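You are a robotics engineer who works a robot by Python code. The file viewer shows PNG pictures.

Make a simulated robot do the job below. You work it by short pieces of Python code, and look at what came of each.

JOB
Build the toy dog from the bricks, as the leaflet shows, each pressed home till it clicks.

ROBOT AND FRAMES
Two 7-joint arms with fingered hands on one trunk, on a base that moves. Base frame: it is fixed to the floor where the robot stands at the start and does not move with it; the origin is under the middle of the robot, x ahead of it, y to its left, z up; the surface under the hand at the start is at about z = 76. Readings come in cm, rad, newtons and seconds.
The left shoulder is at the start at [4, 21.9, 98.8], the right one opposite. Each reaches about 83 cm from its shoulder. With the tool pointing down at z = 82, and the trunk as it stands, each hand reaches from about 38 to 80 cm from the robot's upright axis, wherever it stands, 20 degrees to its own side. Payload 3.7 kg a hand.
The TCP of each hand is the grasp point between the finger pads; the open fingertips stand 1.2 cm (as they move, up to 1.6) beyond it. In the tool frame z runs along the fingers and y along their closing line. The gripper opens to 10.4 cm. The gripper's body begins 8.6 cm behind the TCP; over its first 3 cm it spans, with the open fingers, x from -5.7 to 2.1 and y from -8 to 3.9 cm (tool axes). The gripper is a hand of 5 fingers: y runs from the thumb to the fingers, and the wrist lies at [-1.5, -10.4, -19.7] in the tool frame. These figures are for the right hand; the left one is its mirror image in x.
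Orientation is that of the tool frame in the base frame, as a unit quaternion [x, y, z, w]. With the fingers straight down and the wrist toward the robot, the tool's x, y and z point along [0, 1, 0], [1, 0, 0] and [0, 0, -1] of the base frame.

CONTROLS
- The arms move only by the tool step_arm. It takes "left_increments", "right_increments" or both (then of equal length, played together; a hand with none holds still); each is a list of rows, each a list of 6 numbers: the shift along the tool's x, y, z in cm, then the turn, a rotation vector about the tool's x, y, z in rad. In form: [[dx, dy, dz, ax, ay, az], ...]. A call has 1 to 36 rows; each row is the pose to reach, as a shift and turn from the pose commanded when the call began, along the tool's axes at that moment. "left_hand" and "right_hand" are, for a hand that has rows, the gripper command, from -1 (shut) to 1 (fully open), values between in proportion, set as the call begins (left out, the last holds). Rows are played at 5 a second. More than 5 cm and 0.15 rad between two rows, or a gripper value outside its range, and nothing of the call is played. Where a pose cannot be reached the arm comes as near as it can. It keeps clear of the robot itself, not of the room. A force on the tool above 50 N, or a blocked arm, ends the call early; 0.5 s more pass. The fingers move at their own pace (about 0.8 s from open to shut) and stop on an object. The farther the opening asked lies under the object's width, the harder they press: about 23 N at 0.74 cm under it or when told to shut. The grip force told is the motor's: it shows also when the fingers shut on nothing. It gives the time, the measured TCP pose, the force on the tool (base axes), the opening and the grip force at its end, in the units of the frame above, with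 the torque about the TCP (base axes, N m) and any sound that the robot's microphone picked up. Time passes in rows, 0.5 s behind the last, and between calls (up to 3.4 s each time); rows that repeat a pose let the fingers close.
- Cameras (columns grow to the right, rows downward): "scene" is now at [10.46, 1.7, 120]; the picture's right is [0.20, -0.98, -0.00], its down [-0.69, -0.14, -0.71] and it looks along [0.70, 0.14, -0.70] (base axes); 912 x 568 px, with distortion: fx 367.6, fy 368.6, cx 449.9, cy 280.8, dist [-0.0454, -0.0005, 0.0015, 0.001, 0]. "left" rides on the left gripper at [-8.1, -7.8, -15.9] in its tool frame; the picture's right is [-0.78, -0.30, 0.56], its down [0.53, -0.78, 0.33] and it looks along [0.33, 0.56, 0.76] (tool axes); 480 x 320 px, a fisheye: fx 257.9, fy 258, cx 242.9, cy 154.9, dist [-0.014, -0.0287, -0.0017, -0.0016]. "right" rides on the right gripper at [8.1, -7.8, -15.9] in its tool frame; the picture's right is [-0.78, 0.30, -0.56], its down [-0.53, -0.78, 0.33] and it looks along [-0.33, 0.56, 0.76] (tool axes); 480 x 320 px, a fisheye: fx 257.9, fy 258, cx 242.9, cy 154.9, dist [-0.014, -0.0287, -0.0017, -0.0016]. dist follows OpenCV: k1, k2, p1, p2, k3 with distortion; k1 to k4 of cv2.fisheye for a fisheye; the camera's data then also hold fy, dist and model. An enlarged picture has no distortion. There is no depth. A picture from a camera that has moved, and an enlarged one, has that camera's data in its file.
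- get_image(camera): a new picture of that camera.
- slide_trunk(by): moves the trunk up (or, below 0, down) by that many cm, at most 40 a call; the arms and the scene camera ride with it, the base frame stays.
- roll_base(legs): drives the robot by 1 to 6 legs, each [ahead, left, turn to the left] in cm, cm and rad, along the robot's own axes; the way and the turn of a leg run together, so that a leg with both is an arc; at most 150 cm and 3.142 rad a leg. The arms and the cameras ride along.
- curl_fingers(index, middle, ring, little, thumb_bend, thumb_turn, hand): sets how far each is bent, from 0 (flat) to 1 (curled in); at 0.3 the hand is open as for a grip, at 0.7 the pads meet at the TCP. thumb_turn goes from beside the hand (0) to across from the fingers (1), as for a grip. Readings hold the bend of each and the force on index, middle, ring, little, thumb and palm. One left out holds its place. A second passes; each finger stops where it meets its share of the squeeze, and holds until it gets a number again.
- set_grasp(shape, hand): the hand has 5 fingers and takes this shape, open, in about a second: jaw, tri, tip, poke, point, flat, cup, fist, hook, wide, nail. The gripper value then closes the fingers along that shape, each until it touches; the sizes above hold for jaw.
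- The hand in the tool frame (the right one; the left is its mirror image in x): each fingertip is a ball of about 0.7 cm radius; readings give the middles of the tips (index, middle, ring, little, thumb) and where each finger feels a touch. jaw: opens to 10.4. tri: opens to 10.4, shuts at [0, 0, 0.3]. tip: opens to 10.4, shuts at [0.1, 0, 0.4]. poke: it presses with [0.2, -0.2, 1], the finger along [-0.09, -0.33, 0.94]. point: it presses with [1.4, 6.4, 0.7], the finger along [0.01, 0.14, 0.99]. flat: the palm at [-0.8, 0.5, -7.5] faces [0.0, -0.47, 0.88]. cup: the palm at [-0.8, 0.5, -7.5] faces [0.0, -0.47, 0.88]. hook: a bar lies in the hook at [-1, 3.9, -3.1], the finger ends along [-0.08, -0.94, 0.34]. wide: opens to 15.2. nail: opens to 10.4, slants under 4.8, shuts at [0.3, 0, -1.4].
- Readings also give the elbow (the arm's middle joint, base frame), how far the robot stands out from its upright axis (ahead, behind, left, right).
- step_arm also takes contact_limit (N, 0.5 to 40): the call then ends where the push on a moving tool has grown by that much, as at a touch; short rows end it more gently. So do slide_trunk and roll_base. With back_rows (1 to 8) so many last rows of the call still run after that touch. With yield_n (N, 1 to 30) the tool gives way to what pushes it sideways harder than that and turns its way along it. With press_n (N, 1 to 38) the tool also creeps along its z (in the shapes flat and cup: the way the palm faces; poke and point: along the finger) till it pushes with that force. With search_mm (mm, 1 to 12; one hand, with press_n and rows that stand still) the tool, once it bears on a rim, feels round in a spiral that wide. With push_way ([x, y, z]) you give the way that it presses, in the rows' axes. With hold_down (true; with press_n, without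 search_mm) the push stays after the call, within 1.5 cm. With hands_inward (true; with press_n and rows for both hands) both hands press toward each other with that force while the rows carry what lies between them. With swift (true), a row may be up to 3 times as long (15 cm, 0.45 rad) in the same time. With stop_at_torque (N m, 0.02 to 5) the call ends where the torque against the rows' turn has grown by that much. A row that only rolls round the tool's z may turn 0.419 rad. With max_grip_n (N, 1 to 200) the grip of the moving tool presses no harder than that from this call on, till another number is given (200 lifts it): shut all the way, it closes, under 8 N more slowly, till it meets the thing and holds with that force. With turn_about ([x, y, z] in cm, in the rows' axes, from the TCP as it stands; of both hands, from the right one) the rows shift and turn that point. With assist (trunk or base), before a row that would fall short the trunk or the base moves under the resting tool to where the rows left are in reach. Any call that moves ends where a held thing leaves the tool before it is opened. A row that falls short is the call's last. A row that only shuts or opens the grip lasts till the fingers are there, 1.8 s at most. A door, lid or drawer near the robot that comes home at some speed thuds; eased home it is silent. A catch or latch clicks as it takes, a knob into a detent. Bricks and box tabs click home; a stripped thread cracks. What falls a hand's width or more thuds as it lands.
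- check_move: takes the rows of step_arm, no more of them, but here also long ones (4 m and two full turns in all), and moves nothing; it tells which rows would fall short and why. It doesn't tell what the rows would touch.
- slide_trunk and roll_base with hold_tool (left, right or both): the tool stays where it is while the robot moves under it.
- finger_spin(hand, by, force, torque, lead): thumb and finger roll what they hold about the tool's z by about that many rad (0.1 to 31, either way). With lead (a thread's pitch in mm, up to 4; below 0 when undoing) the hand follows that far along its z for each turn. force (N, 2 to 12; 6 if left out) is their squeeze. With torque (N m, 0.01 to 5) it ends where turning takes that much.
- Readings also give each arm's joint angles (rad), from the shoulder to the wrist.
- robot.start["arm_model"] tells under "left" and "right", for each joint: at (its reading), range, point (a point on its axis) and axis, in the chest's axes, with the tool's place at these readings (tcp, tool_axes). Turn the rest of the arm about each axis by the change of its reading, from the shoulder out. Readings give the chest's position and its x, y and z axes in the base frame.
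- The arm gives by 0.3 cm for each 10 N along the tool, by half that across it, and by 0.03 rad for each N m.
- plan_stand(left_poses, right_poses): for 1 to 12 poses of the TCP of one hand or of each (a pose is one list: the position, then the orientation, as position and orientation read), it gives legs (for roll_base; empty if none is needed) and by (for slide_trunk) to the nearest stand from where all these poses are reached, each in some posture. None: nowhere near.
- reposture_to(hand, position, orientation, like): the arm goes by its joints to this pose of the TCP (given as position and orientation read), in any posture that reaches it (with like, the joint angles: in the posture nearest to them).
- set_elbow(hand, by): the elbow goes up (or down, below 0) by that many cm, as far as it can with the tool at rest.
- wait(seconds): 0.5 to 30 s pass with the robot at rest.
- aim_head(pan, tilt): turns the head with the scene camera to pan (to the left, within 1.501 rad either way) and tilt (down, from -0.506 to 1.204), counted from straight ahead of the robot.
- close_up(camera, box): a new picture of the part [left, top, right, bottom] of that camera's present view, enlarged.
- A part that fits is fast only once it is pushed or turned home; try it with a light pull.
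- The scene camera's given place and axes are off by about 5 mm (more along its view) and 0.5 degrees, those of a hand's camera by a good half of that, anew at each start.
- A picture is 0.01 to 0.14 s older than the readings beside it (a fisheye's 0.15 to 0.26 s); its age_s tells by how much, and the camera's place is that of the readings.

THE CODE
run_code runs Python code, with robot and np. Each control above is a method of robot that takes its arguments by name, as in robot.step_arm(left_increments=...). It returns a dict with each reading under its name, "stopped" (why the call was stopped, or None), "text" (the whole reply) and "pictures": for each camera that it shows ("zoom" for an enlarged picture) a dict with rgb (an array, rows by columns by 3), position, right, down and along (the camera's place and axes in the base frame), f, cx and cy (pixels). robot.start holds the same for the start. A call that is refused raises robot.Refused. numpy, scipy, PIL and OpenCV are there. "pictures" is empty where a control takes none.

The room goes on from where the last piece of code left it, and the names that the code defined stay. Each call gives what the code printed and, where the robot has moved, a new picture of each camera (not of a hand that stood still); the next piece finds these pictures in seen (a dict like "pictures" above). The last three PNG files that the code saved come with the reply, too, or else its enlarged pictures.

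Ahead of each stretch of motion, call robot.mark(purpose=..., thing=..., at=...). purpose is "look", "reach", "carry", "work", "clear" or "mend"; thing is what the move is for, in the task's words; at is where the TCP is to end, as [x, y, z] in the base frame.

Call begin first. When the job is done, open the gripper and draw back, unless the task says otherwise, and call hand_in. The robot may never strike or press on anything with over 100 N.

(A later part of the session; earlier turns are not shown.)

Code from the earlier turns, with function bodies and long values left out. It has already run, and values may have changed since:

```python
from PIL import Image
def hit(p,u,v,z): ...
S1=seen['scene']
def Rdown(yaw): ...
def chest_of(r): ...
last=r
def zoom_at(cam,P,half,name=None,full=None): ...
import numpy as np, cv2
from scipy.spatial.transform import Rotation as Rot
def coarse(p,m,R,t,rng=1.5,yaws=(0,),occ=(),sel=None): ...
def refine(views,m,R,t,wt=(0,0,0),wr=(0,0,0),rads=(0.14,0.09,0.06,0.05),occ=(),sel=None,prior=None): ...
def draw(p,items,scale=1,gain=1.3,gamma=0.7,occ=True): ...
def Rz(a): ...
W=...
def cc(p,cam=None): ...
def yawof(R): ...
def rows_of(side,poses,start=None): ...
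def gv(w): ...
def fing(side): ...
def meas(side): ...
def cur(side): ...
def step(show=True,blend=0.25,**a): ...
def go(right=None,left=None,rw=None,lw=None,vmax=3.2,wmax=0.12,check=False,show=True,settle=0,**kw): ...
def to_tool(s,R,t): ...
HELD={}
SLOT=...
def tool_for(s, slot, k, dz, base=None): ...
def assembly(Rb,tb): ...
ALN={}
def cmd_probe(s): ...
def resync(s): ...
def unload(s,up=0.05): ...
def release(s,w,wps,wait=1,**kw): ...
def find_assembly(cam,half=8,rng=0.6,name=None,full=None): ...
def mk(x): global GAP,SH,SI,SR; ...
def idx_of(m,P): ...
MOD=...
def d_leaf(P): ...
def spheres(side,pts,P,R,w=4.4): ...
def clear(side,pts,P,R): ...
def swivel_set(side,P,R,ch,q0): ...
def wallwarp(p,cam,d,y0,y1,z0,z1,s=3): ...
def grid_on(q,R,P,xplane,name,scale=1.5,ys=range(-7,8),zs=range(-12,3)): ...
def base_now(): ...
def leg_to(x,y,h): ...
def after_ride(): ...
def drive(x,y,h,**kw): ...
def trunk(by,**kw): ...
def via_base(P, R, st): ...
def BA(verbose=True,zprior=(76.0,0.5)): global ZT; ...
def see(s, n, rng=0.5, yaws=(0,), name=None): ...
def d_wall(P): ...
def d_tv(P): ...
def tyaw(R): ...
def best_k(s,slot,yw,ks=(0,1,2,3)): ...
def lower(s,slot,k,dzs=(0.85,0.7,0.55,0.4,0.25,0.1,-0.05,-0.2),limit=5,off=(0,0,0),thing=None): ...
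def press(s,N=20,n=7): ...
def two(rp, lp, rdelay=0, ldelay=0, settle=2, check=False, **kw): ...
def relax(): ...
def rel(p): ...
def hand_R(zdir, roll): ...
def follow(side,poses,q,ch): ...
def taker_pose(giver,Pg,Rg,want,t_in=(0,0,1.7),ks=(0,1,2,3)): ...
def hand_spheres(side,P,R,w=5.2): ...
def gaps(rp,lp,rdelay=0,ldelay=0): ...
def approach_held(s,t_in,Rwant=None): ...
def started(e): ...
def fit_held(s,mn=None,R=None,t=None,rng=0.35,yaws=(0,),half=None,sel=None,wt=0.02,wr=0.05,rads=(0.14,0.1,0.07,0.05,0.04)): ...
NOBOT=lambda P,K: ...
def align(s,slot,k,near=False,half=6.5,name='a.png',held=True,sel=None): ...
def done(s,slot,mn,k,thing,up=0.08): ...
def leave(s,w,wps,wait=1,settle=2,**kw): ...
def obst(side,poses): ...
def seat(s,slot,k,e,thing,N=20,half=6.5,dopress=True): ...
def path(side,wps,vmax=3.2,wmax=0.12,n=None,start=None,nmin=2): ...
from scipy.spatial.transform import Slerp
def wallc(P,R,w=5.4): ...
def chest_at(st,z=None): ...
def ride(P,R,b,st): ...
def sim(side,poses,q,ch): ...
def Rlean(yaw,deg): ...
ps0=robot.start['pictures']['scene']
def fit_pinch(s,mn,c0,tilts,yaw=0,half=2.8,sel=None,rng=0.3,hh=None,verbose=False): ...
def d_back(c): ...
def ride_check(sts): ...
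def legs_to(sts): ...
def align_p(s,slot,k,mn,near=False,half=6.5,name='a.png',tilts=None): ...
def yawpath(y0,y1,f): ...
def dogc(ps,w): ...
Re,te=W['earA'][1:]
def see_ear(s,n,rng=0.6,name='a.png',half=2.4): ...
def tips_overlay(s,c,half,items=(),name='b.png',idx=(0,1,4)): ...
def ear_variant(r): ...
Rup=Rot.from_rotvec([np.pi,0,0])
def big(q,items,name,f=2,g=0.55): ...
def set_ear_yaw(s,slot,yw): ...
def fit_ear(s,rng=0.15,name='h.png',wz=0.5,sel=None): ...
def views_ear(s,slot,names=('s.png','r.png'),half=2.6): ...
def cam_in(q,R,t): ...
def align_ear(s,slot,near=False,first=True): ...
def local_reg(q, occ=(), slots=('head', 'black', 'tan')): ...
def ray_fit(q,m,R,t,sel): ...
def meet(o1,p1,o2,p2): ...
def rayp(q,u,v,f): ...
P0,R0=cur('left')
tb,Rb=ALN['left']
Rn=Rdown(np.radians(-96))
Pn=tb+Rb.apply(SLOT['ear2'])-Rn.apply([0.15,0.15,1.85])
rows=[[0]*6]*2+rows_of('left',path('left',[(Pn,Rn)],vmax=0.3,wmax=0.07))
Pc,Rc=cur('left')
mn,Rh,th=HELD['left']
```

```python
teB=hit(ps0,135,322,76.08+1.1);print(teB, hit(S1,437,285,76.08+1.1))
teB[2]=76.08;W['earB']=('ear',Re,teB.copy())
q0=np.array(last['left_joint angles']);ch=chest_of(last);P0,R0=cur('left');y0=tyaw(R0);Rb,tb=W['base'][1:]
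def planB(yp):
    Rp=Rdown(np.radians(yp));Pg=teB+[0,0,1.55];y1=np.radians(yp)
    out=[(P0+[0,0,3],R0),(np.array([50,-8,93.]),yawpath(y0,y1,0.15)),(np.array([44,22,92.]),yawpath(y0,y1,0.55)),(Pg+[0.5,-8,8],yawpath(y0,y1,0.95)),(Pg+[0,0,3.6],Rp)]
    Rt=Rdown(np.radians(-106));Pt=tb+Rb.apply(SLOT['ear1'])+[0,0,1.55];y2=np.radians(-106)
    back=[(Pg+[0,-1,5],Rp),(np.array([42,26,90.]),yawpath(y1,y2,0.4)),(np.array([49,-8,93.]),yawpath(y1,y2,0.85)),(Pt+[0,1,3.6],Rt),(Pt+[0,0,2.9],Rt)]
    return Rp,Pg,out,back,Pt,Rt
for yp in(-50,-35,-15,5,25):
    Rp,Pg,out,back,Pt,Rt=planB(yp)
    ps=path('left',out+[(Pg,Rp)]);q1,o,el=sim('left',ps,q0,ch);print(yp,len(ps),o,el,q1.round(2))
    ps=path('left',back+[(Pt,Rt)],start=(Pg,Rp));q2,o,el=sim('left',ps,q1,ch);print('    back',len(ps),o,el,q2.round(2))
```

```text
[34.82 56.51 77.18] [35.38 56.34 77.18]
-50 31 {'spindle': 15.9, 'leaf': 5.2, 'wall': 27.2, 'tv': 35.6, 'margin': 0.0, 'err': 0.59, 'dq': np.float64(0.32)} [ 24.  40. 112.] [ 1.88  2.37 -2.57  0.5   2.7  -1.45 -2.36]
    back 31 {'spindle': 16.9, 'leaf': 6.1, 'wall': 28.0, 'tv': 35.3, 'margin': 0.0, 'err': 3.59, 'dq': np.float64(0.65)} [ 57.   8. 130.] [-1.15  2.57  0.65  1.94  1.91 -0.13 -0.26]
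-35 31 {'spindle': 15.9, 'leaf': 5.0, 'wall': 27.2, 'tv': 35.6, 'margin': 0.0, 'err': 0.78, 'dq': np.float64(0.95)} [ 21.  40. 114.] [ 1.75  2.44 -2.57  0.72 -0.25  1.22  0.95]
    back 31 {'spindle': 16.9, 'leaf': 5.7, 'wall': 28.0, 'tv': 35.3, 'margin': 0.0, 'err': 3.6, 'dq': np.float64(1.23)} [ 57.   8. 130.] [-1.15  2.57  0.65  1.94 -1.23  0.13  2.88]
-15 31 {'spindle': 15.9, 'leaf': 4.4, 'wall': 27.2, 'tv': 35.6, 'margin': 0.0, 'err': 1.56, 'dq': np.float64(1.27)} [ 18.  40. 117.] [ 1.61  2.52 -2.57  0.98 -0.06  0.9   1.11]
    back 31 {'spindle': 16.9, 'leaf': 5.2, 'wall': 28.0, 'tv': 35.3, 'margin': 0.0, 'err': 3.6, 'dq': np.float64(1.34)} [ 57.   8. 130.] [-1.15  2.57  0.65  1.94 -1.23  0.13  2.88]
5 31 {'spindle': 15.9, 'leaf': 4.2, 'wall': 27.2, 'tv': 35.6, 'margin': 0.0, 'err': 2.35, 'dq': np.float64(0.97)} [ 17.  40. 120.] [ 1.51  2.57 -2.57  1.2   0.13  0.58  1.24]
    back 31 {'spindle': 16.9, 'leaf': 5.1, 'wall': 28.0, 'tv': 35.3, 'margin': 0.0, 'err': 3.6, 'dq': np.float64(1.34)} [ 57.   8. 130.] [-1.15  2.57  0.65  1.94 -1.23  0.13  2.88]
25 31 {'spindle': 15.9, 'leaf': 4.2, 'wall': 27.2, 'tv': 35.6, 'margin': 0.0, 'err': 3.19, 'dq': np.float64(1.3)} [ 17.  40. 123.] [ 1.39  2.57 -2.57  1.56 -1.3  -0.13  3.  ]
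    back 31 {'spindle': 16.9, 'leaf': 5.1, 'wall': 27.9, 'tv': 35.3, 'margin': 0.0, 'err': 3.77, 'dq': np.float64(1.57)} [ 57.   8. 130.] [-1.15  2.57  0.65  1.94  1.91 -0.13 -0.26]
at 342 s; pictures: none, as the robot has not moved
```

```python
teB=np.array([35.1,56.5,76.08]);W['earB']=('ear',Re,teB.copy())
Rp,Pg,out,back,Pt,Rt=planB(-35);r=go(left=out+[(Pg,Rp)],check=True)
b=np.array(base_now());Pu=P0+[0,1,5];Ru=R0
qU,_,_=sim('left',path('left',[(Pu,Ru)]),q0,ch)
for st in[(11.2,-5.9,-0.2),(11.2,-5.9,0.1),(9,8,-0.2),(9,8,0.0),(6,18,-0.3),(6,18,-0.1),(3,25,-0.4)]:
  st=np.array(st);Pr,Rr=ride(Pu,Ru,b,st);chs=chest_at(st);ya=tyaw(Rr)
  for yp in(-60,-40,-20):
    y1=np.radians(yp);Rp=Rdown(y1);Pg=teB+[0,0,1.55]
    mid=np.array([min(43,Pr[0]),max(Pr[1]+6,28),90.5])
    ps=path('left',[(mid,yawpath(ya,y1,0.5)),(Pg+[0.5,-6,7.5],yawpath(ya,y1,0.95)),(Pg+[0,0,3.6],Rp),(Pg,Rp)],start=(Pr,Rr))
    q1,o,el=sim('left',ps,qU,chs);print(st,Pr.round(0),round(np.degrees(ya)),yp,len(ps),{k_:o[k_] for k_ in('leaf','margin','err','dq')},el,q1.round(2))
```

```text
31 rows; ['left hand would fall short: row 11, 12, 13, 14, 15 (row 11: joint 4 at its end (1 is at the shoulder); short by 3.2 cm and 0.052 rad; another posture of the arm reaches the last pose; with assist the robot looks for a place from which the rows are in reach)']
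[11.2 -5.9 -0.2] [57. -7. 94.] -72 -60 25 {'leaf': 5.1, 'margin': 0.0, 'err': 0.0, 'dq': np.float64(0.22)} [ 16.  45. 111.] [ 2.2   2.03 -2.57  0.85  2.26 -1.38 -2.13]
[11.2 -5.9 -0.2] [57. -7. 94.] -72 -40 25 {'leaf': 4.9, 'margin': 0.1, 'err': 0.0, 'dq': np.float64(0.19)} [ 12.  45. 113.] [ 1.95  2.09 -2.46  1.04  2.44 -1.09 -1.89]
[11.2 -5.9 -0.2] [57. -7. 94.] -72 -20 25 {'leaf': 4.3, 'margin': 0.14, 'err': 0.0, 'dq': np.float64(0.18)} [  8.  44. 112.] [ 1.91  2.24 -2.34  1.23  2.3  -0.85 -1.53]
[11.2 -5.9  0.1] [56.  6. 94.] -55 -60 21 {'leaf': 5.1, 'margin': 0.1, 'err': 0.0, 'dq': np.float64(0.21)} [ 16.  48. 114.] [ 0.89  1.36 -1.72  0.81  2.76 -1.22 -2.2 ]
[11.2 -5.9  0.1] [56.  6. 94.] -55 -40 21 {'leaf': 4.9, 'margin': 0.0, 'err': 0.0, 'dq': np.float64(0.27)} [ 13.  48. 116.] [ 0.64  1.49 -1.48  1.03  2.86 -0.93 -1.98]
[11.2 -5.9  0.1] [56.  6. 94.] -55 -20 21 {'leaf': 4.3, 'margin': 0.0, 'err': 0.4, 'dq': np.float64(0.3)} [  9.  48. 118.] [ 1.73  1.63 -2.57  1.27  2.86 -0.6  -1.72]
[ 9.   8.  -0.2] [55.  6. 94.] -72 -60 21 {'leaf': 5.1, 'margin': 0.14, 'err': 0.0, 'dq': np.float64(0.22)} [ 11.  60. 118.] [ 1.64  2.02 -2.39  1.58  2.43 -0.82 -1.9 ]
[ 9.   8.  -0.2] [55.  6. 94.] -72 -40 21 {'leaf': 4.9, 'margin': 0.07, 'err': 0.0, 'dq': np.float64(0.27)} [  6.  58. 116.] [ 1.71  2.18 -2.39  1.69  2.25 -0.64 -1.54]
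[ 9.   8.  -0.2] [55.  6. 94.] -72 -20 21 {'leaf': 4.3, 'margin': 0.01, 'err': 0.0, 'dq': np.float64(0.13)} [ 16.  60. 125.] [ 0.88  1.92 -2.12  1.82  0.97  0.32  0.3 ]
[9. 8. 0.] [54. 16. 94.] -61 -60 18 {'leaf': 5.1, 'margin': 0.22, 'err': 0.0, 'dq': np.float64(0.21)} [ 12.  62. 119.] [ 1.16  1.64 -2.01  1.55  2.65 -0.72 -1.96]
[9. 8. 0.] [54. 16. 94.] -61 -40 18 {'leaf': 4.9, 'margin': 0.15, 'err': 0.0, 'dq': np.float64(0.23)} [  9.  62. 119.] [ 1.45  1.76 -2.29  1.68  2.58 -0.48 -1.67]
[9. 8. 0.] [54. 16. 94.] -61 -20 18 {'leaf': 4.3, 'margin': 0.08, 'err': 0.0, 'dq': np.float64(0.44)} [  6.  61. 119.] [ 1.5   1.84 -2.35  1.82  2.23 -0.21 -1.11]
[ 6.  18.  -0.3] [52. 12. 94.] -78 -60 19 {'leaf': 5.1, 'margin': 0.07, 'err': 0.0, 'dq': np.float64(0.29)} [ 11.  69. 118.] [ 1.57  2.09 -2.4   1.88  2.25 -0.54 -1.63]
[ 6.  18.  -0.3] [52. 12. 94.] -78 -40 19 {'leaf': 4.9, 'margin': 0.0, 'err': 0.01, 'dq': np.float64(0.13)} [ 17.  69. 124.] [ 0.99  1.93 -2.19  1.99  0.76  0.21  0.25]
[ 6.  18.  -0.3] [52. 12. 94.] -78 -20 19 {'leaf': 4.3, 'margin': 0.0, 'err': 1.57, 'dq': np.float64(0.71)} [ 23.  69. 126.] [ 0.41  1.84 -1.83  2.1  -1.2  -0.51  2.6 ]
[ 6.  18.  -0.1] [52. 21. 94.] -66 -60 17 {'leaf': 5.1, 'margin': 0.15, 'err': 0.0, 'dq': np.float64(0.24)} [ 13.  71. 120.] [ 1.19  1.7  -2.08  1.86  2.45 -0.42 -1.68]
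[ 6.  18.  -0.1] [52. 21. 94.] -66 -40 17 {'leaf': 4.9, 'margin': 0.07, 'err': 0.0, 'dq': np.float64(0.53)} [ 11.  71. 120.] [ 1.28  1.76 -2.21  1.97  2.19 -0.15 -1.2 ]
[ 6.  18.  -0.1] [52. 21. 94.] -66 -20 17 {'leaf': 4.3, 'margin': 0.0, 'err': 0.08, 'dq': np.float64(0.2)} [ 10.  71. 120.] [ 1.25  1.78 -2.25  2.08 -0.13 -0.2   1.37]
[ 3.  25.  -0.4] [48. 14. 94.] -83 -60 18 {'leaf': 5.1, 'margin': 0.06, 'err': 0.0, 'dq': np.float64(0.28)} [ 26.  73. 126.] [ 0.22  1.82 -1.54  2.03  1.04  0.32 -0.09]
[ 3.  25.  -0.4] [48. 14. 94.] -83 -40 18 {'leaf': 4.9, 'margin': 0.0, 'err': 0.42, 'dq': np.float64(0.35)} [ 15.  76. 121.] [ 1.34  2.02 -2.43  2.13 -0.4  -0.07  1.39]
[ 3.  25.  -0.4] [48. 14. 94.] -83 -20 18 {'leaf': 4.3, 'margin': 0.0, 'err': 2.07, 'dq': np.float64(0.84)} [ 29.  72. 125.] [-0.26  1.79 -1.24  2.23 -0.91 -0.77  2.46]
at 342 s; pictures: scene
```

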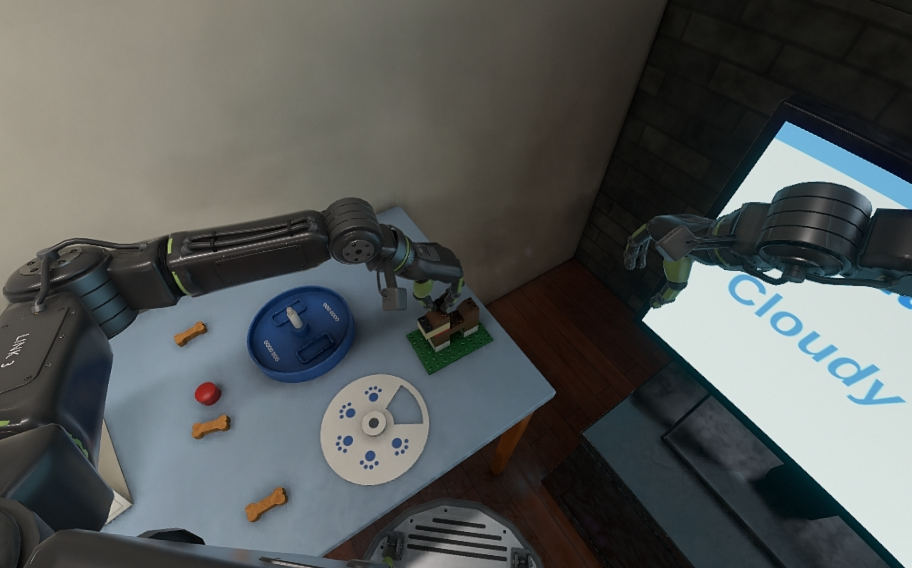

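```python
qR=np.array(last['right_joint angles'])
def dogc2(S):
    l=Rb.inv().apply(S[:,:3]-tb);return (np.linalg.norm(l-np.clip(l,[-5.6,-1.6,0],[5.6,1.6,13.3]),axis=1)-S[:,3]).min()
for st in[(9,10,0.1),(9,10,0.25),(8,14,0.15),(8,14,0.3),(6,16,0.3),(6,18,0.2)]:
  st=np.array(st);Pr,Rr=ride(Pu,Ru,b,st);chs=chest_at(st);ya=tyaw(Rr);lf=99;rf=99;dg=99
  for f in np.linspace(0,1,13):
    x=b+(st-b)*f;lf=min(lf,sim('left',[ride(Pu,Ru,b,x)],qU,chest_at(x))[1]['leaf']);pr=ride(*cur('right'),b,x);rf=min(rf,sim('right',[pr],qR,chest_at(x))[1]['leaf']);dg=min(dg,dogc2(hand_spheres('right',*pr)))
  print(st,Pr.round(0),round(np.degrees(ya)),'ride: left-leaf',lf,'right-leaf',rf,'right-dog',round(dg,1))
  for yp in(-65,-50,-35):
    y1=np.radians(yp);Rp=Rdown(y1);Pg=teB+[0,0,1.55]
    mid=np.array([min(41,Pr[0]),max(Pr[1]+12,34),90.])
    ps=path('left',[(mid,yawpath(ya,y1,0.5)),(Pg+[0.3,-5,7],yawpath(ya,y1,0.95)),(Pg+[0,0,3.6],Rp),(Pg,Rp)],start=(Pr,Rr))
    q1,o,el=sim('left',ps,qU,chs);print('    ',yp,len(ps),{k_:float(o[k_]) for k_ in('leaf','margin','err','dq')},el,q1.round(2))
```

```text
[ 9.  10.   0.1] [53. 22. 94.] -55 ride: left-leaf 8.6 right-leaf 37.6 right-dog 7.5
     -65 16 {'leaf': 5.2, 'margin': 0.28, 'err': 0.0, 'dq': 0.21} [ 11.  64. 117.] [ 0.95  1.51 -1.7   1.56  2.45 -0.77 -1.83]
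     -50 16 {'leaf': 5.0, 'margin': 0.23, 'err': 0.0, 'dq': 0.21} [  9.  64. 118.] [ 1.02  1.57 -1.82  1.66  2.51 -0.55 -1.68]
     -35 16 {'leaf': 4.7, 'margin': 0.19, 'err': 0.0, 'dq': 0.26} [  8.  64. 119.] [ 1.12  1.62 -1.96  1.76  2.47 -0.33 -1.46]
[ 9.   10.    0.25] [51. 29. 94.] -46 ride: left-leaf 5.6 right-leaf 29.7 right-dog 7.5
     -65 14 {'leaf': 5.2, 'margin': 0.47, 'err': 0.0, 'dq': 0.18} [  8.  63. 113.] [ 0.87  1.31 -1.46  1.48  2.23 -0.89 -1.66]
     -50 14 {'leaf': 5.0, 'margin': 0.42, 'err': 0.0, 'dq': 0.18} [  6.  64. 115.] [ 0.87  1.37 -1.51  1.58  2.24 -0.67 -1.46]
     -35 14 {'leaf': 4.7, 'margin': 0.37, 'err': 0.0, 'dq': 0.22} [  5.  64. 116.] [ 0.89  1.43 -1.58  1.69  2.14 -0.44 -1.16]
[ 8.   14.    0.15] [52. 28. 94.] -52 ride: left-leaf 5.4 right-leaf 31.1 right-dog 7.5
     -65 14 {'leaf': 5.2, 'margin': 0.38, 'err': 0.0, 'dq': 0.19} [  9.  68. 116.] [ 0.88  1.42 -1.57  1.65  2.26 -0.72 -1.61]
     -50 14 {'leaf': 5.0, 'margin': 0.33, 'err': 0.0, 'dq': 0.22} [  8.  68. 117.] [ 0.9   1.48 -1.65  1.75  2.24 -0.5  -1.39]
     -35 14 {'leaf': 4.7, 'margin': 0.27, 'err': 0.0, 'dq': 0.27} [  7.  68. 118.] [ 0.92  1.52 -1.71  1.84  2.01 -0.28 -0.98]
[ 8.  14.   0.3] [49. 35. 94.] -43 ride: left-leaf 5.4 right-leaf 23.1 right-dog 7.5
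     -65 13 {'leaf': 5.2, 'margin': 0.57, 'err': 0.0, 'dq': 0.16} [  6.  67. 112.] [ 0.87  1.21 -1.41  1.55  2.07 -0.87 -1.49]
     -50 13 {'leaf': 5.0, 'margin': 0.52, 'err': 0.0, 'dq': 0.18} [  5.  67. 113.] [ 0.87  1.28 -1.46  1.66  2.02 -0.65 -1.23]
     -35 13 {'leaf': 4.7, 'margin': 0.44, 'err': 0.0, 'dq': 0.21} [  3.  67. 114.] [ 0.89  1.33 -1.54  1.77  1.81 -0.44 -0.82]
[ 6.  16.   0.3] [47. 37. 94.] -43 ride: left-leaf 6.6 right-leaf 21.4 right-dog 7.5
     -65 12 {'leaf': 5.2, 'margin': 0.6, 'err': 0.0, 'dq': 0.17} [  6.  69. 111.] [ 0.88  1.15 -1.39  1.56  2.01 -0.86 -1.4 ]
     -50 12 {'leaf': 5.0, 'margin': 0.55, 'err': 0.0, 'dq': 0.18} [  4.  69. 112.] [ 0.87  1.22 -1.45  1.67  1.92 -0.64 -1.11]
     -35 12 {'leaf': 4.7, 'margin': 0.47, 'err': 0.0, 'dq': 0.19} [  3.  69. 113.] [ 0.9   1.27 -1.53  1.77  1.66 -0.45 -0.65]
[ 6.  18.   0.2] [49. 35. 94.] -49 ride: left-leaf 5.9 right-leaf 24.8 right-dog 7.7
     -65 13 {'leaf': 5.2, 'margin': 0.5, 'err': 0.0, 'dq': 0.17} [  8.  71. 113.] [ 0.86  1.29 -1.47  1.69  2.05 -0.72 -1.37]
     -50 13 {'leaf': 5.0, 'margin': 0.43, 'err': 0.0, 'dq': 0.21} [  6.  72. 114.] [ 0.87  1.35 -1.54  1.79  1.93 -0.51 -1.06]
     -35 13 {'leaf': 4.7, 'margin': 0.35, 'err': 0.0, 'dq': 0.21} [  5.  72. 115.] [ 0.9   1.39 -1.62  1.89  1.52 -0.33 -0.47]
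at 342 s; pictures: none, as the robot has not moved
```

```python
done('left','ear2','ear',0,'black round brick (first ear)')
W['base']=('base',W['base'][1],np.array([W['base'][2][0],W['base'][2][1],76.08]))
P0,R0=cur('left');Pu=P0+[-3.5,4,5.5]
leave('left',2.9,[(P0+[0,0,2.6],R0),(Pu,R0)],wait=2,settle=0,vmax=2.0)
Rb_,tb_,_=find_assembly('scene',name='b.png')
z=zoom_at('scene',tb_+Rb_.apply([2.4,0,11.3]),2.8);big(z,[],'a.png',f=1.3)
SD=np.array([9,10,0.25]);b=np.array(base_now());qU=np.array(last['left_joint angles'])
print([sim('left',[ride(*cur('left'),b,b+(SD-b)*f)],qU,chest_at(b+(SD-b)*f))[1]['leaf'] for f in np.linspace(0,1,9)],ride(*cur('left'),b,SD)[0])
```

```text
stopped: None | t 342.5 | base [11.22, -5.89, -0.62] | chest z 119.87
  > left joints allow a turn about the tool's z of: [2.967, -2.793]
  left [ 52.54 -26.93  88.75] [0.999, -0.052, 0.0, -0.002] F [0.2, 0.1, -0.1] w 0.72 g 8.4 q [ 1.21  0.74 -1.47  1.85  1.23 -0.86  0.07]
stopped: None | t 345.3 | base [11.21, -5.89, -0.62] | chest z 119.88
  > left joints allow a turn about the tool's z of: [3.316, -2.443]
  left [ 49.18 -22.9   94.21] [0.999, -0.052, 0.001, -0.001] F [-0.7, 0.5, -0.8] w 3.1 g 0.1 q [ 1.26  0.87 -1.41  2.12  1.23 -0.97  0.22]
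scene base [ 52.14 -28.67  76.2 ] 90.99 {'n': 2015, 'inl': 1742, 'med': 0.0097}
[15.8, 12.3, 12.0, 13.8, 16.1, 18.9, 15.9, 11.7, 9.8] [46.46 27.95 94.23]
at 345 s; pictures: scene, left, b.png, a.png
```

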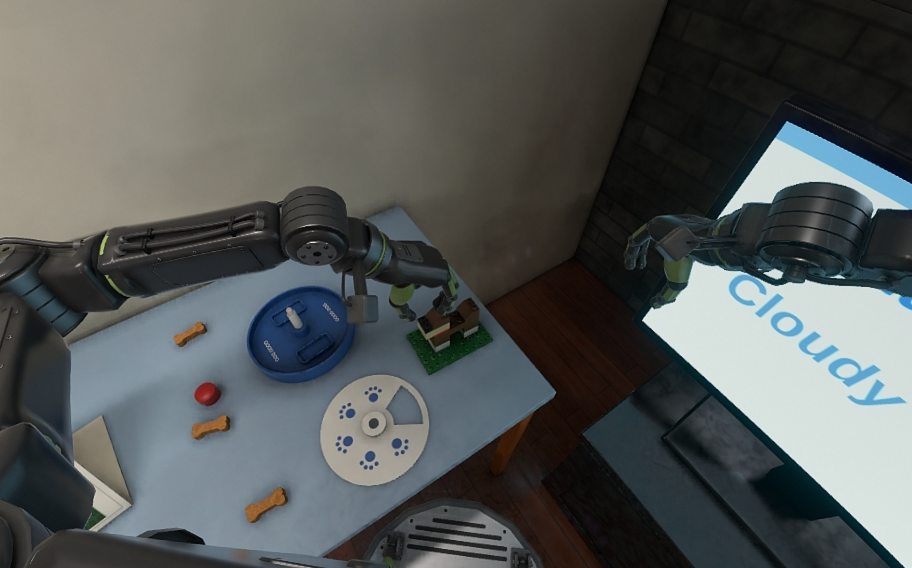

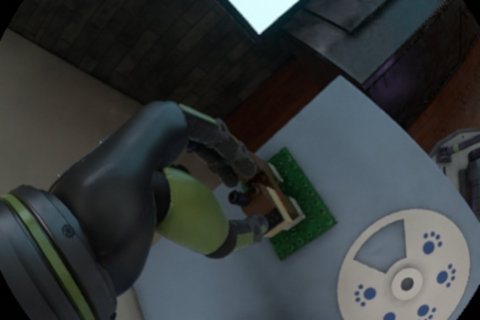

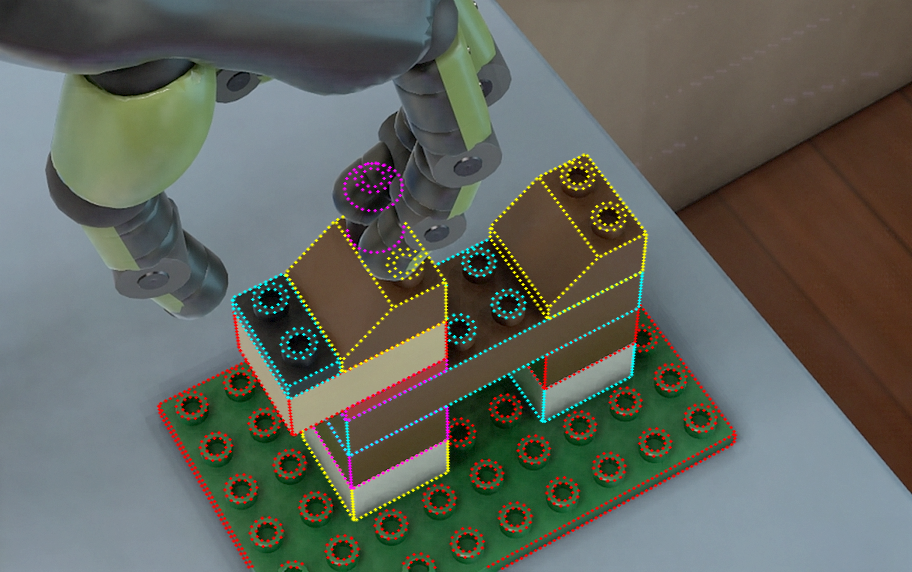

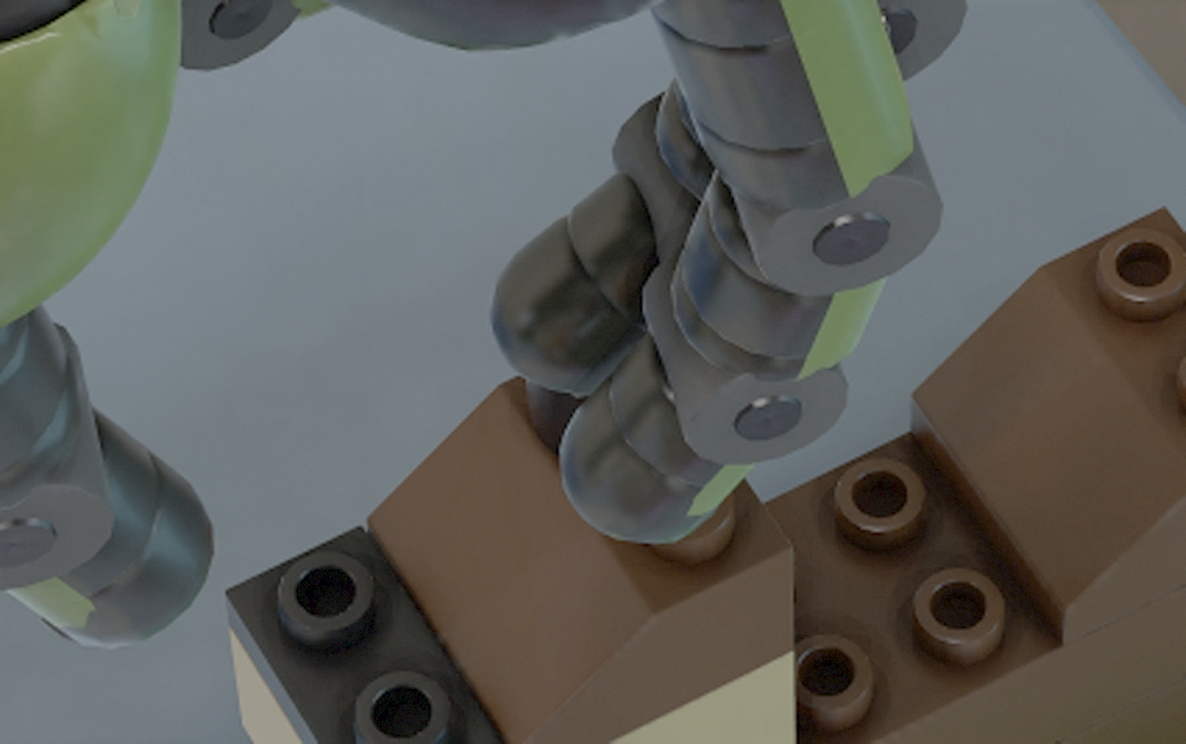

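```python
Pg=teB+[0,0,1.55]
robot.mark(purpose='reach',thing='black round brick (second ear)',at=Pg.tolist())
drive(*SD)
m=MOD['ear'];q=cc(zoom_at('scene',teB+[0,0,1],3.0))
R_,t_,sc=coarse(q,m,Re,teB,1.5,(0,));R_,t_,inf=refine([q],m,R_,t_,wt=(.02,.02,3),wr=(8,8,8));print(t_,inf)
Image.fromarray(draw(q,[(m,R_,t_)])).save('a.png')
```

```text
stopped: None | t 348.4 | base [8.82, 10.16, 0.254] | chest z 119.82
  right [58.57 -0.43 99.99] [0.521, 0.854, 0.0, 0.0] F [0.1, 1.0, 0.2] w 5.36 g 0.0 q [ 2.08  1.11 -2.17  2.19 -2.03  0.93 -2.1 ]
  left [46.27 28.32 94.13] [0.926, 0.378, 0.0, -0.003] F [0.1, 0.0, 0.4] w 3.1 g 0.0 q [ 1.26  0.87 -1.41  2.12  1.23 -0.98  0.21]
[36.24 56.8  77.01] {'n': 64, 'inl': 57, 'med': 0.012916824700327949}
at 348 s; pictures: scene, right, left, a.png
```

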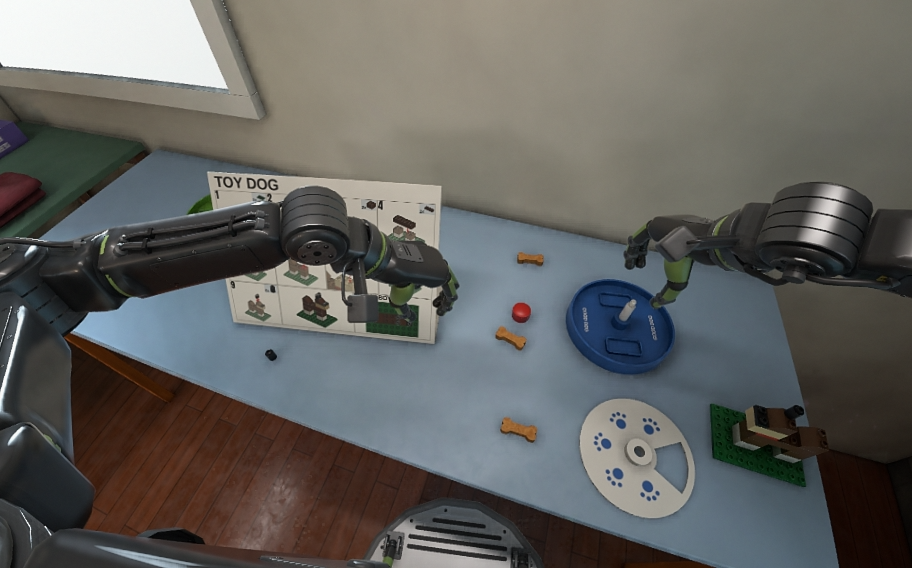

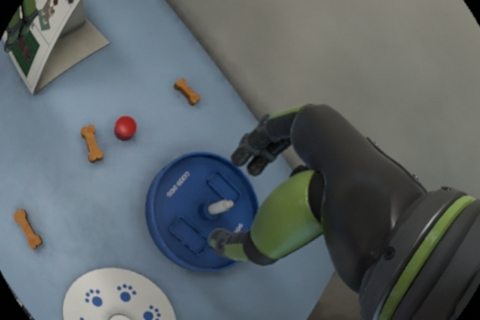

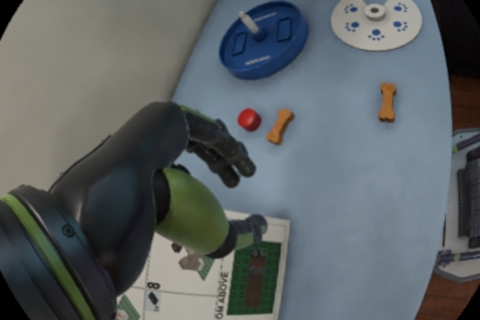

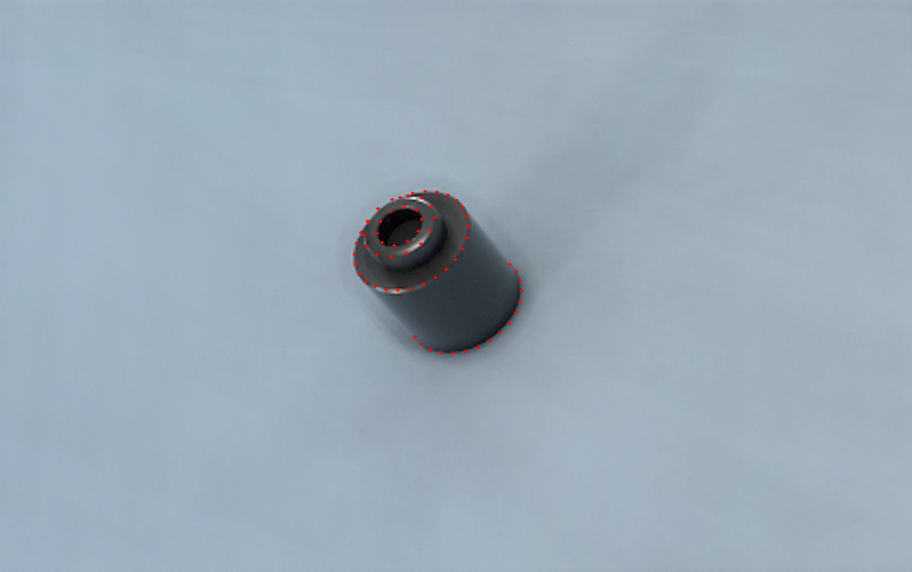

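```python
ray=t_-q['position'];teB=t_+ray*(76.08-t_[2])/ray[2];print(teB);W['earB']=('ear',Re,teB.copy())
P0,R0=cur('left');ya=tyaw(R0);y1=np.radians(-66);Rp=Rdown(y1);Pg=teB+[0,0,1.55]
wps=[(np.array([41,40,89.5]),yawpath(ya,y1,0.5)),(Pg+[0.3,-4,6.5],yawpath(ya,y1,0.95)),(Pg+[0,0,3.5],Rp)]
ps=path('left',wps+[(Pg,Rp)]);print(sim('left',ps,np.array(last['left_joint angles']),chest_of(last)))
r=go(left=wps+[(Pg,Rp)],check=True)
if 'every row is in reach' in r['text']:
    go(left=wps,settle=3)
    Rw,tw=see_ear('left','earB',rng=1.0,half=2.4);print(obst('left',[cur('left')]))
```

```text
[36.49 57.43 76.08]
(array([ 0.87,  1.25, -1.41,  1.39,  2.2 , -0.97, -1.68]), {'spindle': 34.2, 'leaf': 3.9, 'wall': 38.2, 'tv': 91.4, 'margin': 0.39, 'err': 0.0, 'dq': np.float64(0.19)}, array([  9.,  63., 112.]))
14 rows; ['every row is in reach']
stopped: None | t 352.2 | base [8.82, 10.17, 0.254] | chest z 120.02
  > left joints allow a turn about the tool's z of: [2.094, -0.698]
  left [36.51 57.48 80.98] [0.978, 0.209, 0.001, 0.001] F [0.5, -0.1, -0.2] w 3.1 g 0.1 q [ 0.92  1.31 -1.39  1.47  2.18 -1.   -1.61]
see earB [36.46 57.15 76.27] d [-0.03 -0.28  0.19] tool [-0.16  0.25  4.82] {'n': 67, 'inl': 56, 'med': 0.013256464455127102}
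{'spindle': 62.0, 'leaf': 6.3, 'wall': 46.1, 'tv': 96.3, 'table': 7.5, 'dog': 70.8}
at 352 s; pictures: scene, left, a.png
```

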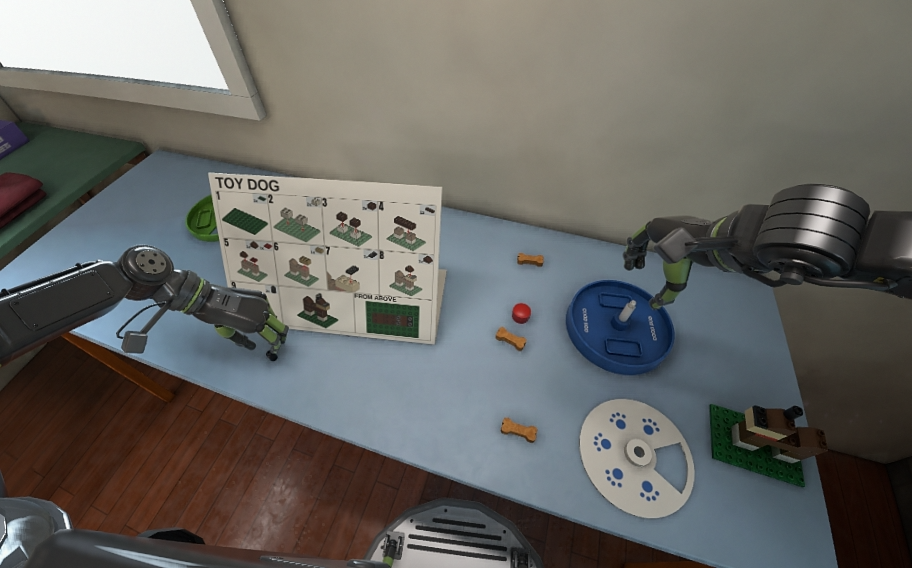

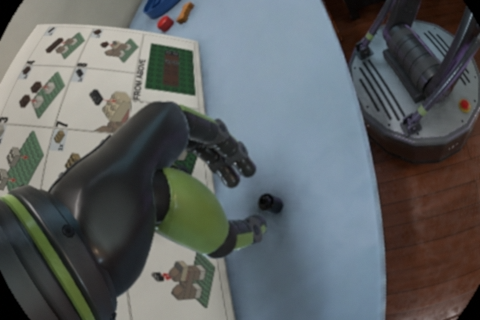

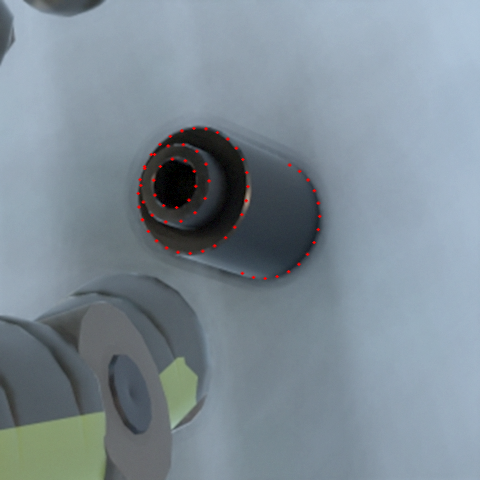

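```python
W['earB']=('ear',Re,tw);Pg=tw-Rp.apply([0.1,0.25,1.5]);print(Pg)
go(left=[(Pg+[0,0,2.4],Rp),(Pg,Rp)],vmax=0.9,settle=2,contact_limit=3)
Rw,tw=see_ear('left','earB',half=1.9);Rh,th=to_tool('left',Rw,tw)
d=th-np.array([0.14,0.18,1.58]);print(d)
if np.abs(d).max()<0.4 and not last['stopped']:
    step(left_increments=[[*(0.85*d),0,0,0]]*7,left_hand=-1,max_grip_n=12);fing('left');print(last['left_touch'])
    HELD['left']=('ear',Rup,np.array([0.16,0.15,1.58]));fit_ear('left',rng=0.3)
```

```text
[36.27 57.33 77.77]
stopped: None | t 354.2 | base [8.82, 10.17, 0.254] | chest z 120.02
  > left joints allow a turn about the tool's z of: [2.094, -0.698]
  left [36.3  57.23 77.71] [0.978, 0.208, 0.001, 0.001] F [-1.3, 0.0, -0.2] w 3.1 g 0.0 q [ 0.85  1.26 -1.39  1.41  2.2  -0.96 -1.67]
see earB [36.4  57.31 76.17] d [-0.06  0.17 -0.1 ] tool [0.11 0.05 1.58] {'n': 64, 'inl': 58, 'med': 0.012591741816992845}
[-0.03 -0.13  0.  ]
stopped: None | t 356.1 | base [8.82, 10.17, 0.254] | chest z 120.02
  > left joints allow a turn about the tool's z of: [2.094, -0.698]
  left [36.23 57.35 77.71] [0.978, 0.209, 0.001, 0.001] F [-0.3, 1.1, 0.2] w 0.42 g 8.4 q [ 0.85  1.26 -1.39  1.41  2.2  -0.96 -1.68]
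  tips [[-0.92, 0.83, 0.37], [0.87, 1.2, 0.43], [2.52, -0.69, -6.11], [3.65, -0.79, -6.67], [-0.17, -1.17, 0.35]] forces [3.9, 6.6, 0.1, 0.1, 9.3, 0.1]
[[-0.37, 0.6, 0.35], [0.7, 0.75, 0.35], None, None, [0.01, -0.62, 0.35]]
ear [0.1  0.21 1.5 ] axis [ 0.03  0.02 -1.  ] {'n': 52, 'inl': 48, 'med': 0.010127322416689052}
at 356 s; pictures: scene, left, a.png, h.png
```

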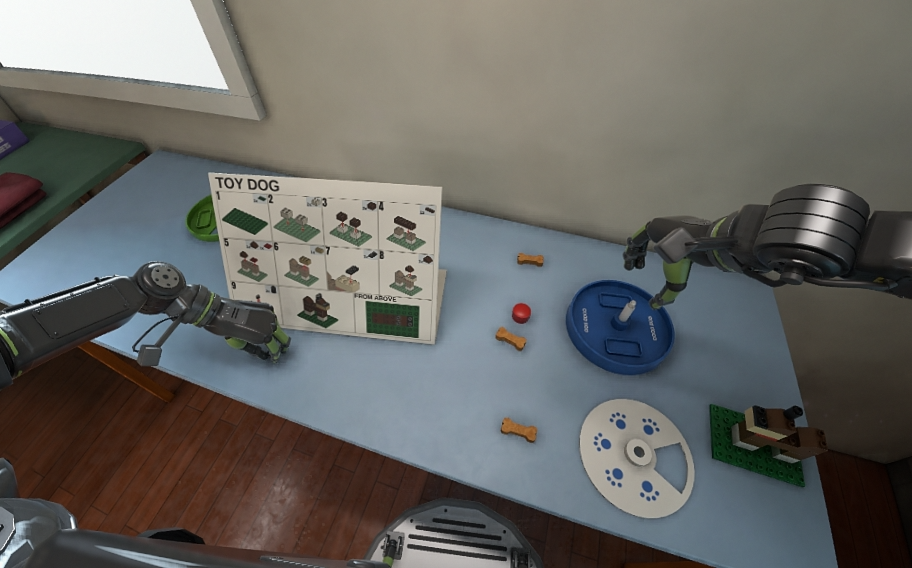

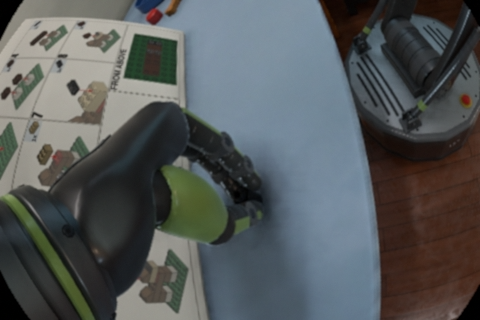

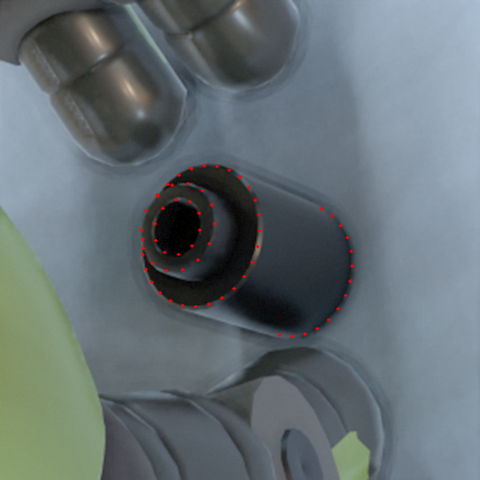

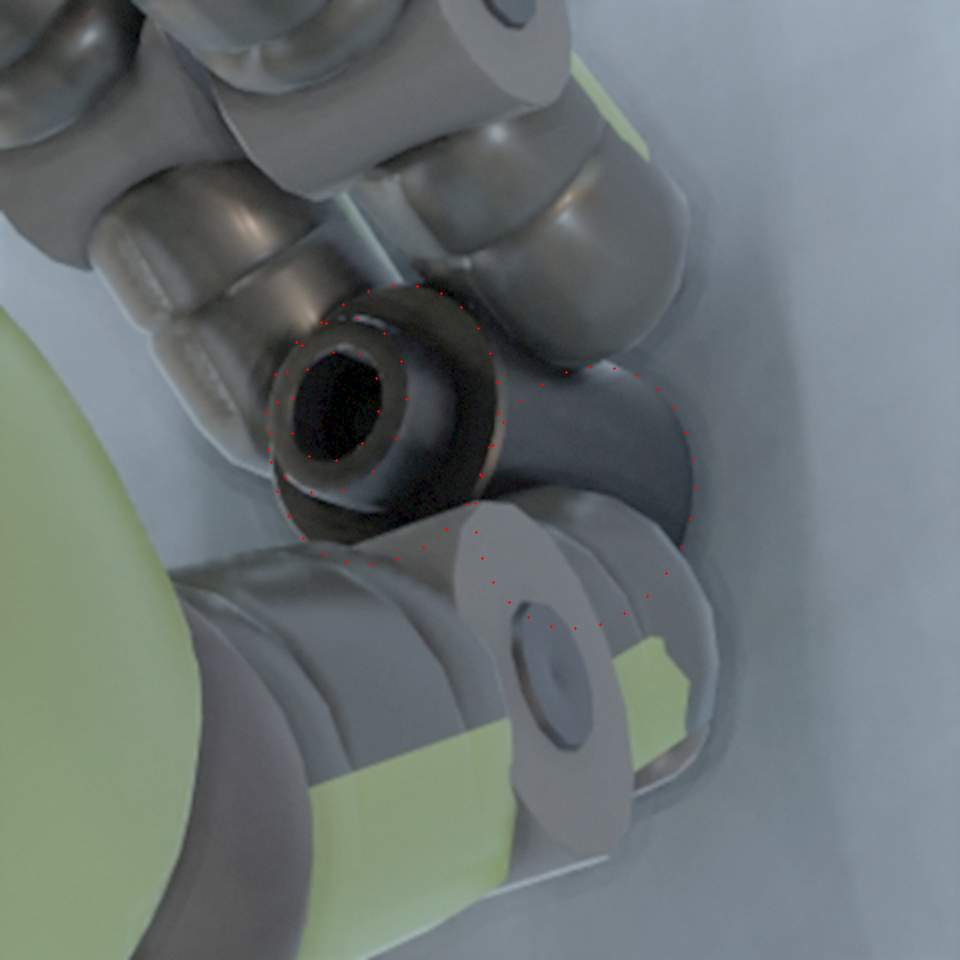

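```python
Rb,tb=W['base'][1:];SB=np.array([11.3,-5.9,-0.62])
robot.mark(purpose='carry',thing='black round brick (second ear)',at=(tb+Rb.apply(SLOT['ear1'])+[0,0,1.5]).tolist())
Pv,Rv=via_base([49,-19,93.5],Rdown(np.radians(-106)),SB);P0,R0=cur('left');sl=Slerp([0,1],Rot.concatenate([R0,Rv]));print(Pv)
wps=[(P0+[0,-0.5,3],R0),(np.array([38.5,45,88.]),sl(0.5)),(Pv,Rv)]
ps=path('left',wps,vmax=2.8);print(sim('left',ps,np.array(last['left_joint angles']),chest_of(last)))
r=go(left=wps,vmax=2.8,check=True)
if 'every row is in reach' in r['text']:
    go(left=wps,vmax=2.8);fing('left');fit_ear('left')
    b=np.array(base_now());qU=np.array(last['left_joint angles']);qR=np.array(last['right_joint angles'])
    print([sim('left',[ride(*cur('left'),b,b+(SB-b)*f)],qU,chest_at(b+(SB-b)*f))[1]['leaf'] for f in np.linspace(0,1,9)])
    print([round(dogc2(hand_spheres('right',*ride(*cur('right'),b,b+(SB-b)*f))),1) for f in np.linspace(0,1,9)])
```

```text
[43.06 30.68 93.5 ]
(array([ 1.2 ,  0.98, -1.38,  2.13,  1.41, -0.94, -0.13]), {'spindle': 36.5, 'leaf': 4.9, 'wall': 40.7, 'tv': 92.2, 'margin': 0.38, 'err': 0.0, 'dq': np.float64(0.15)}, array([ 18.,  61., 113.]))
14 rows; ['every row is in reach']
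stopped: None | t 359.4 | base [8.82, 10.17, 0.254] | chest z 119.72
  > left joints allow a turn about the tool's z of: [3.142, -2.618]
  left [43.1  30.56 93.63] [0.956, 0.294, -0.003, 0.003] F [0.3, 1.2, 0.0] w 0.19 g 8.1 q [ 1.25  0.99 -1.42  2.15  1.44 -0.92 -0.12]
  tips [[-0.79, 0.75, 0.41], [0.94, 1.31, 0.47], [2.52, -0.42, -6.6], [3.69, -0.49, -7.12], [-0.04, -1.18, 0.45]] forces [3.6, 7.3, 0.0, 0.0, 9.2, 0.0]
ear [0.16 0.26 1.56] axis [ 0.03 -0.02 -1.  ] {'n': 52, 'inl': 50, 'med': 0.005673338832610899}
[11.8, 11.8, 14.2, 17.7, 17.9, 15.2, 13.0, 11.7, 13.6]
[np.float64(22.8), np.float64(16.3), np.float64(10.6), np.float64(7.5), np.float64(7.5), np.float64(8.0), np.float64(11.2), np.float64(16.5), np.float64(22.3)]
at 359 s; pictures: scene, left, h.png
```

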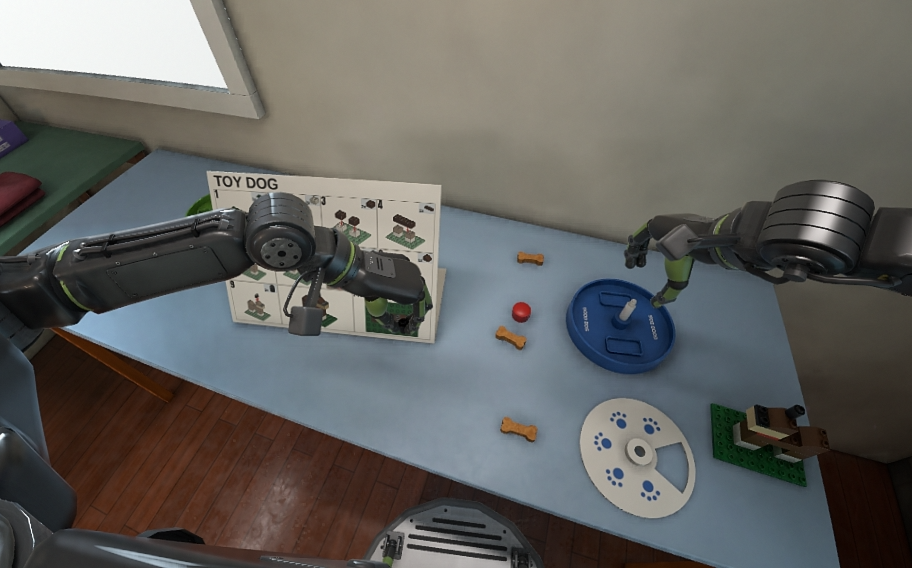

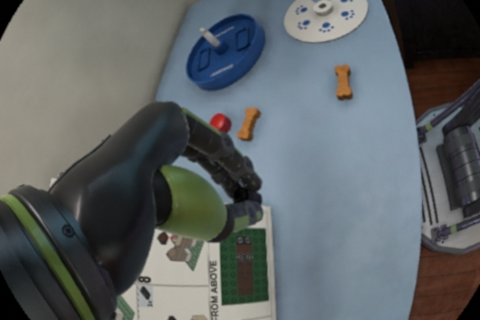

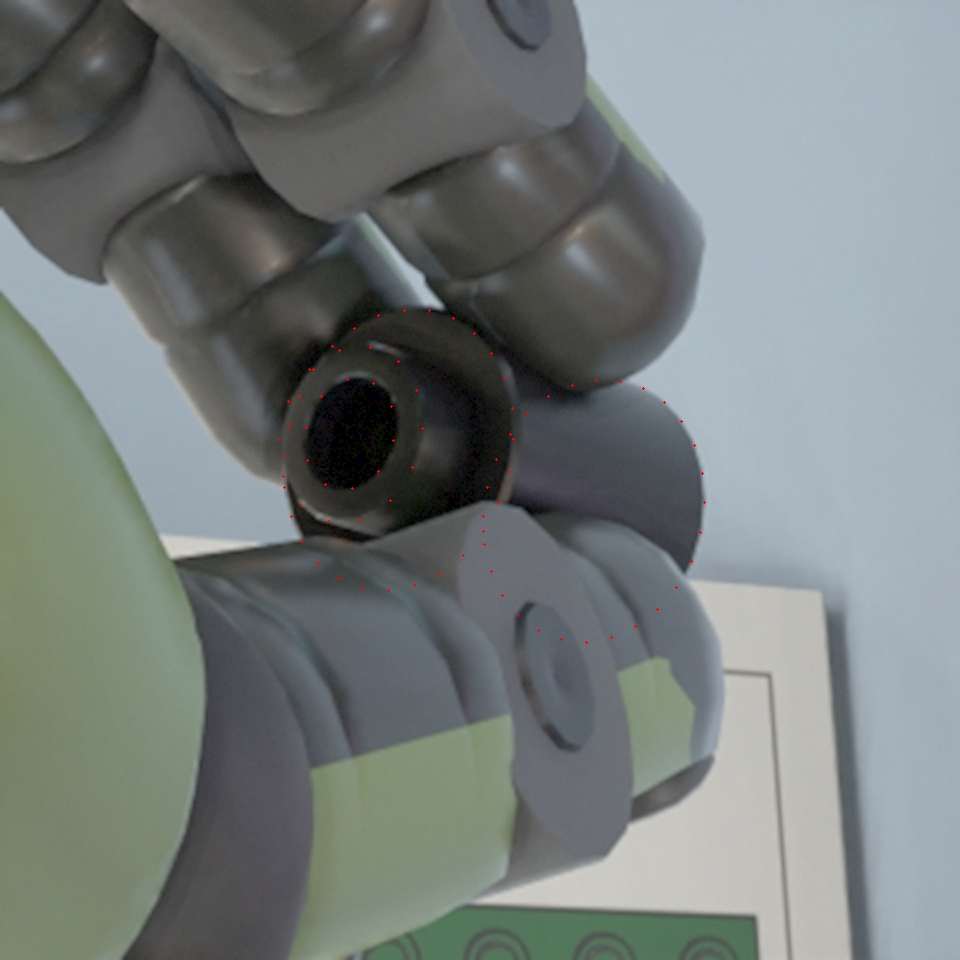

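```python
drive(*SB);fing('left')
Rb_,tb_,_=find_assembly('scene',rng=1.0,name='b.png');W['base']=('base',Rz(yawof(Rb_)),np.array([tb_[0]-0.12,tb_[1]-0.1,76.08]))
fit_ear('left');set_ear_yaw('left','ear1',yawof(Rb_)-np.pi/2-np.radians(107))
P1,R1=tool_for('left','ear1',0,2.9);print(P1,np.degrees(tyaw(R1)),R1.apply([0,0,1]),cur('left')[0])
```

```text
stopped: None | t 362.2 | base [11.41, -5.99, -0.621] | chest z 119.61
  right [ 34.89 -50.92 100.14] [0.835, 0.55, 0.0, 0.0] F [-0.3, 0.0, -0.2] w 5.36 g 0.0 q [ 2.09  1.11 -2.17  2.19 -2.02  0.93 -2.11]
  left [ 48.99 -19.19  93.58] [0.99, -0.142, 0.001, 0.0] F [0.7, 0.0, -0.8] w 0.32 g 8.1 q [ 1.25  0.99 -1.42  2.15  1.42 -0.92 -0.11]
  tips [[-0.88, 0.84, 0.4], [0.94, 1.31, 0.47], [2.52, -0.42, -6.6], [3.69, -0.49, -7.12], [0.15, -1.19, 0.41]] forces [3.2, 7.7, 0.0, 0.0, 9.6, 0.0]
scene base [ 52.16 -28.66  76.19] 90.99 {'n': 2013, 'inl': 1701, 'med': 0.01}
ear [0.1  0.31 1.49] axis [ 0.03  0.03 -1.  ] {'n': 43, 'inl': 34, 'med': 0.014341591971619749}
[ 51.17 -26.79  91.29] -106.01202134779254 [ 0.02 -0.04 -1.  ] [ 49.04 -19.27  93.55]
at 362 s; pictures: scene, right, left, b.png, h.png
```

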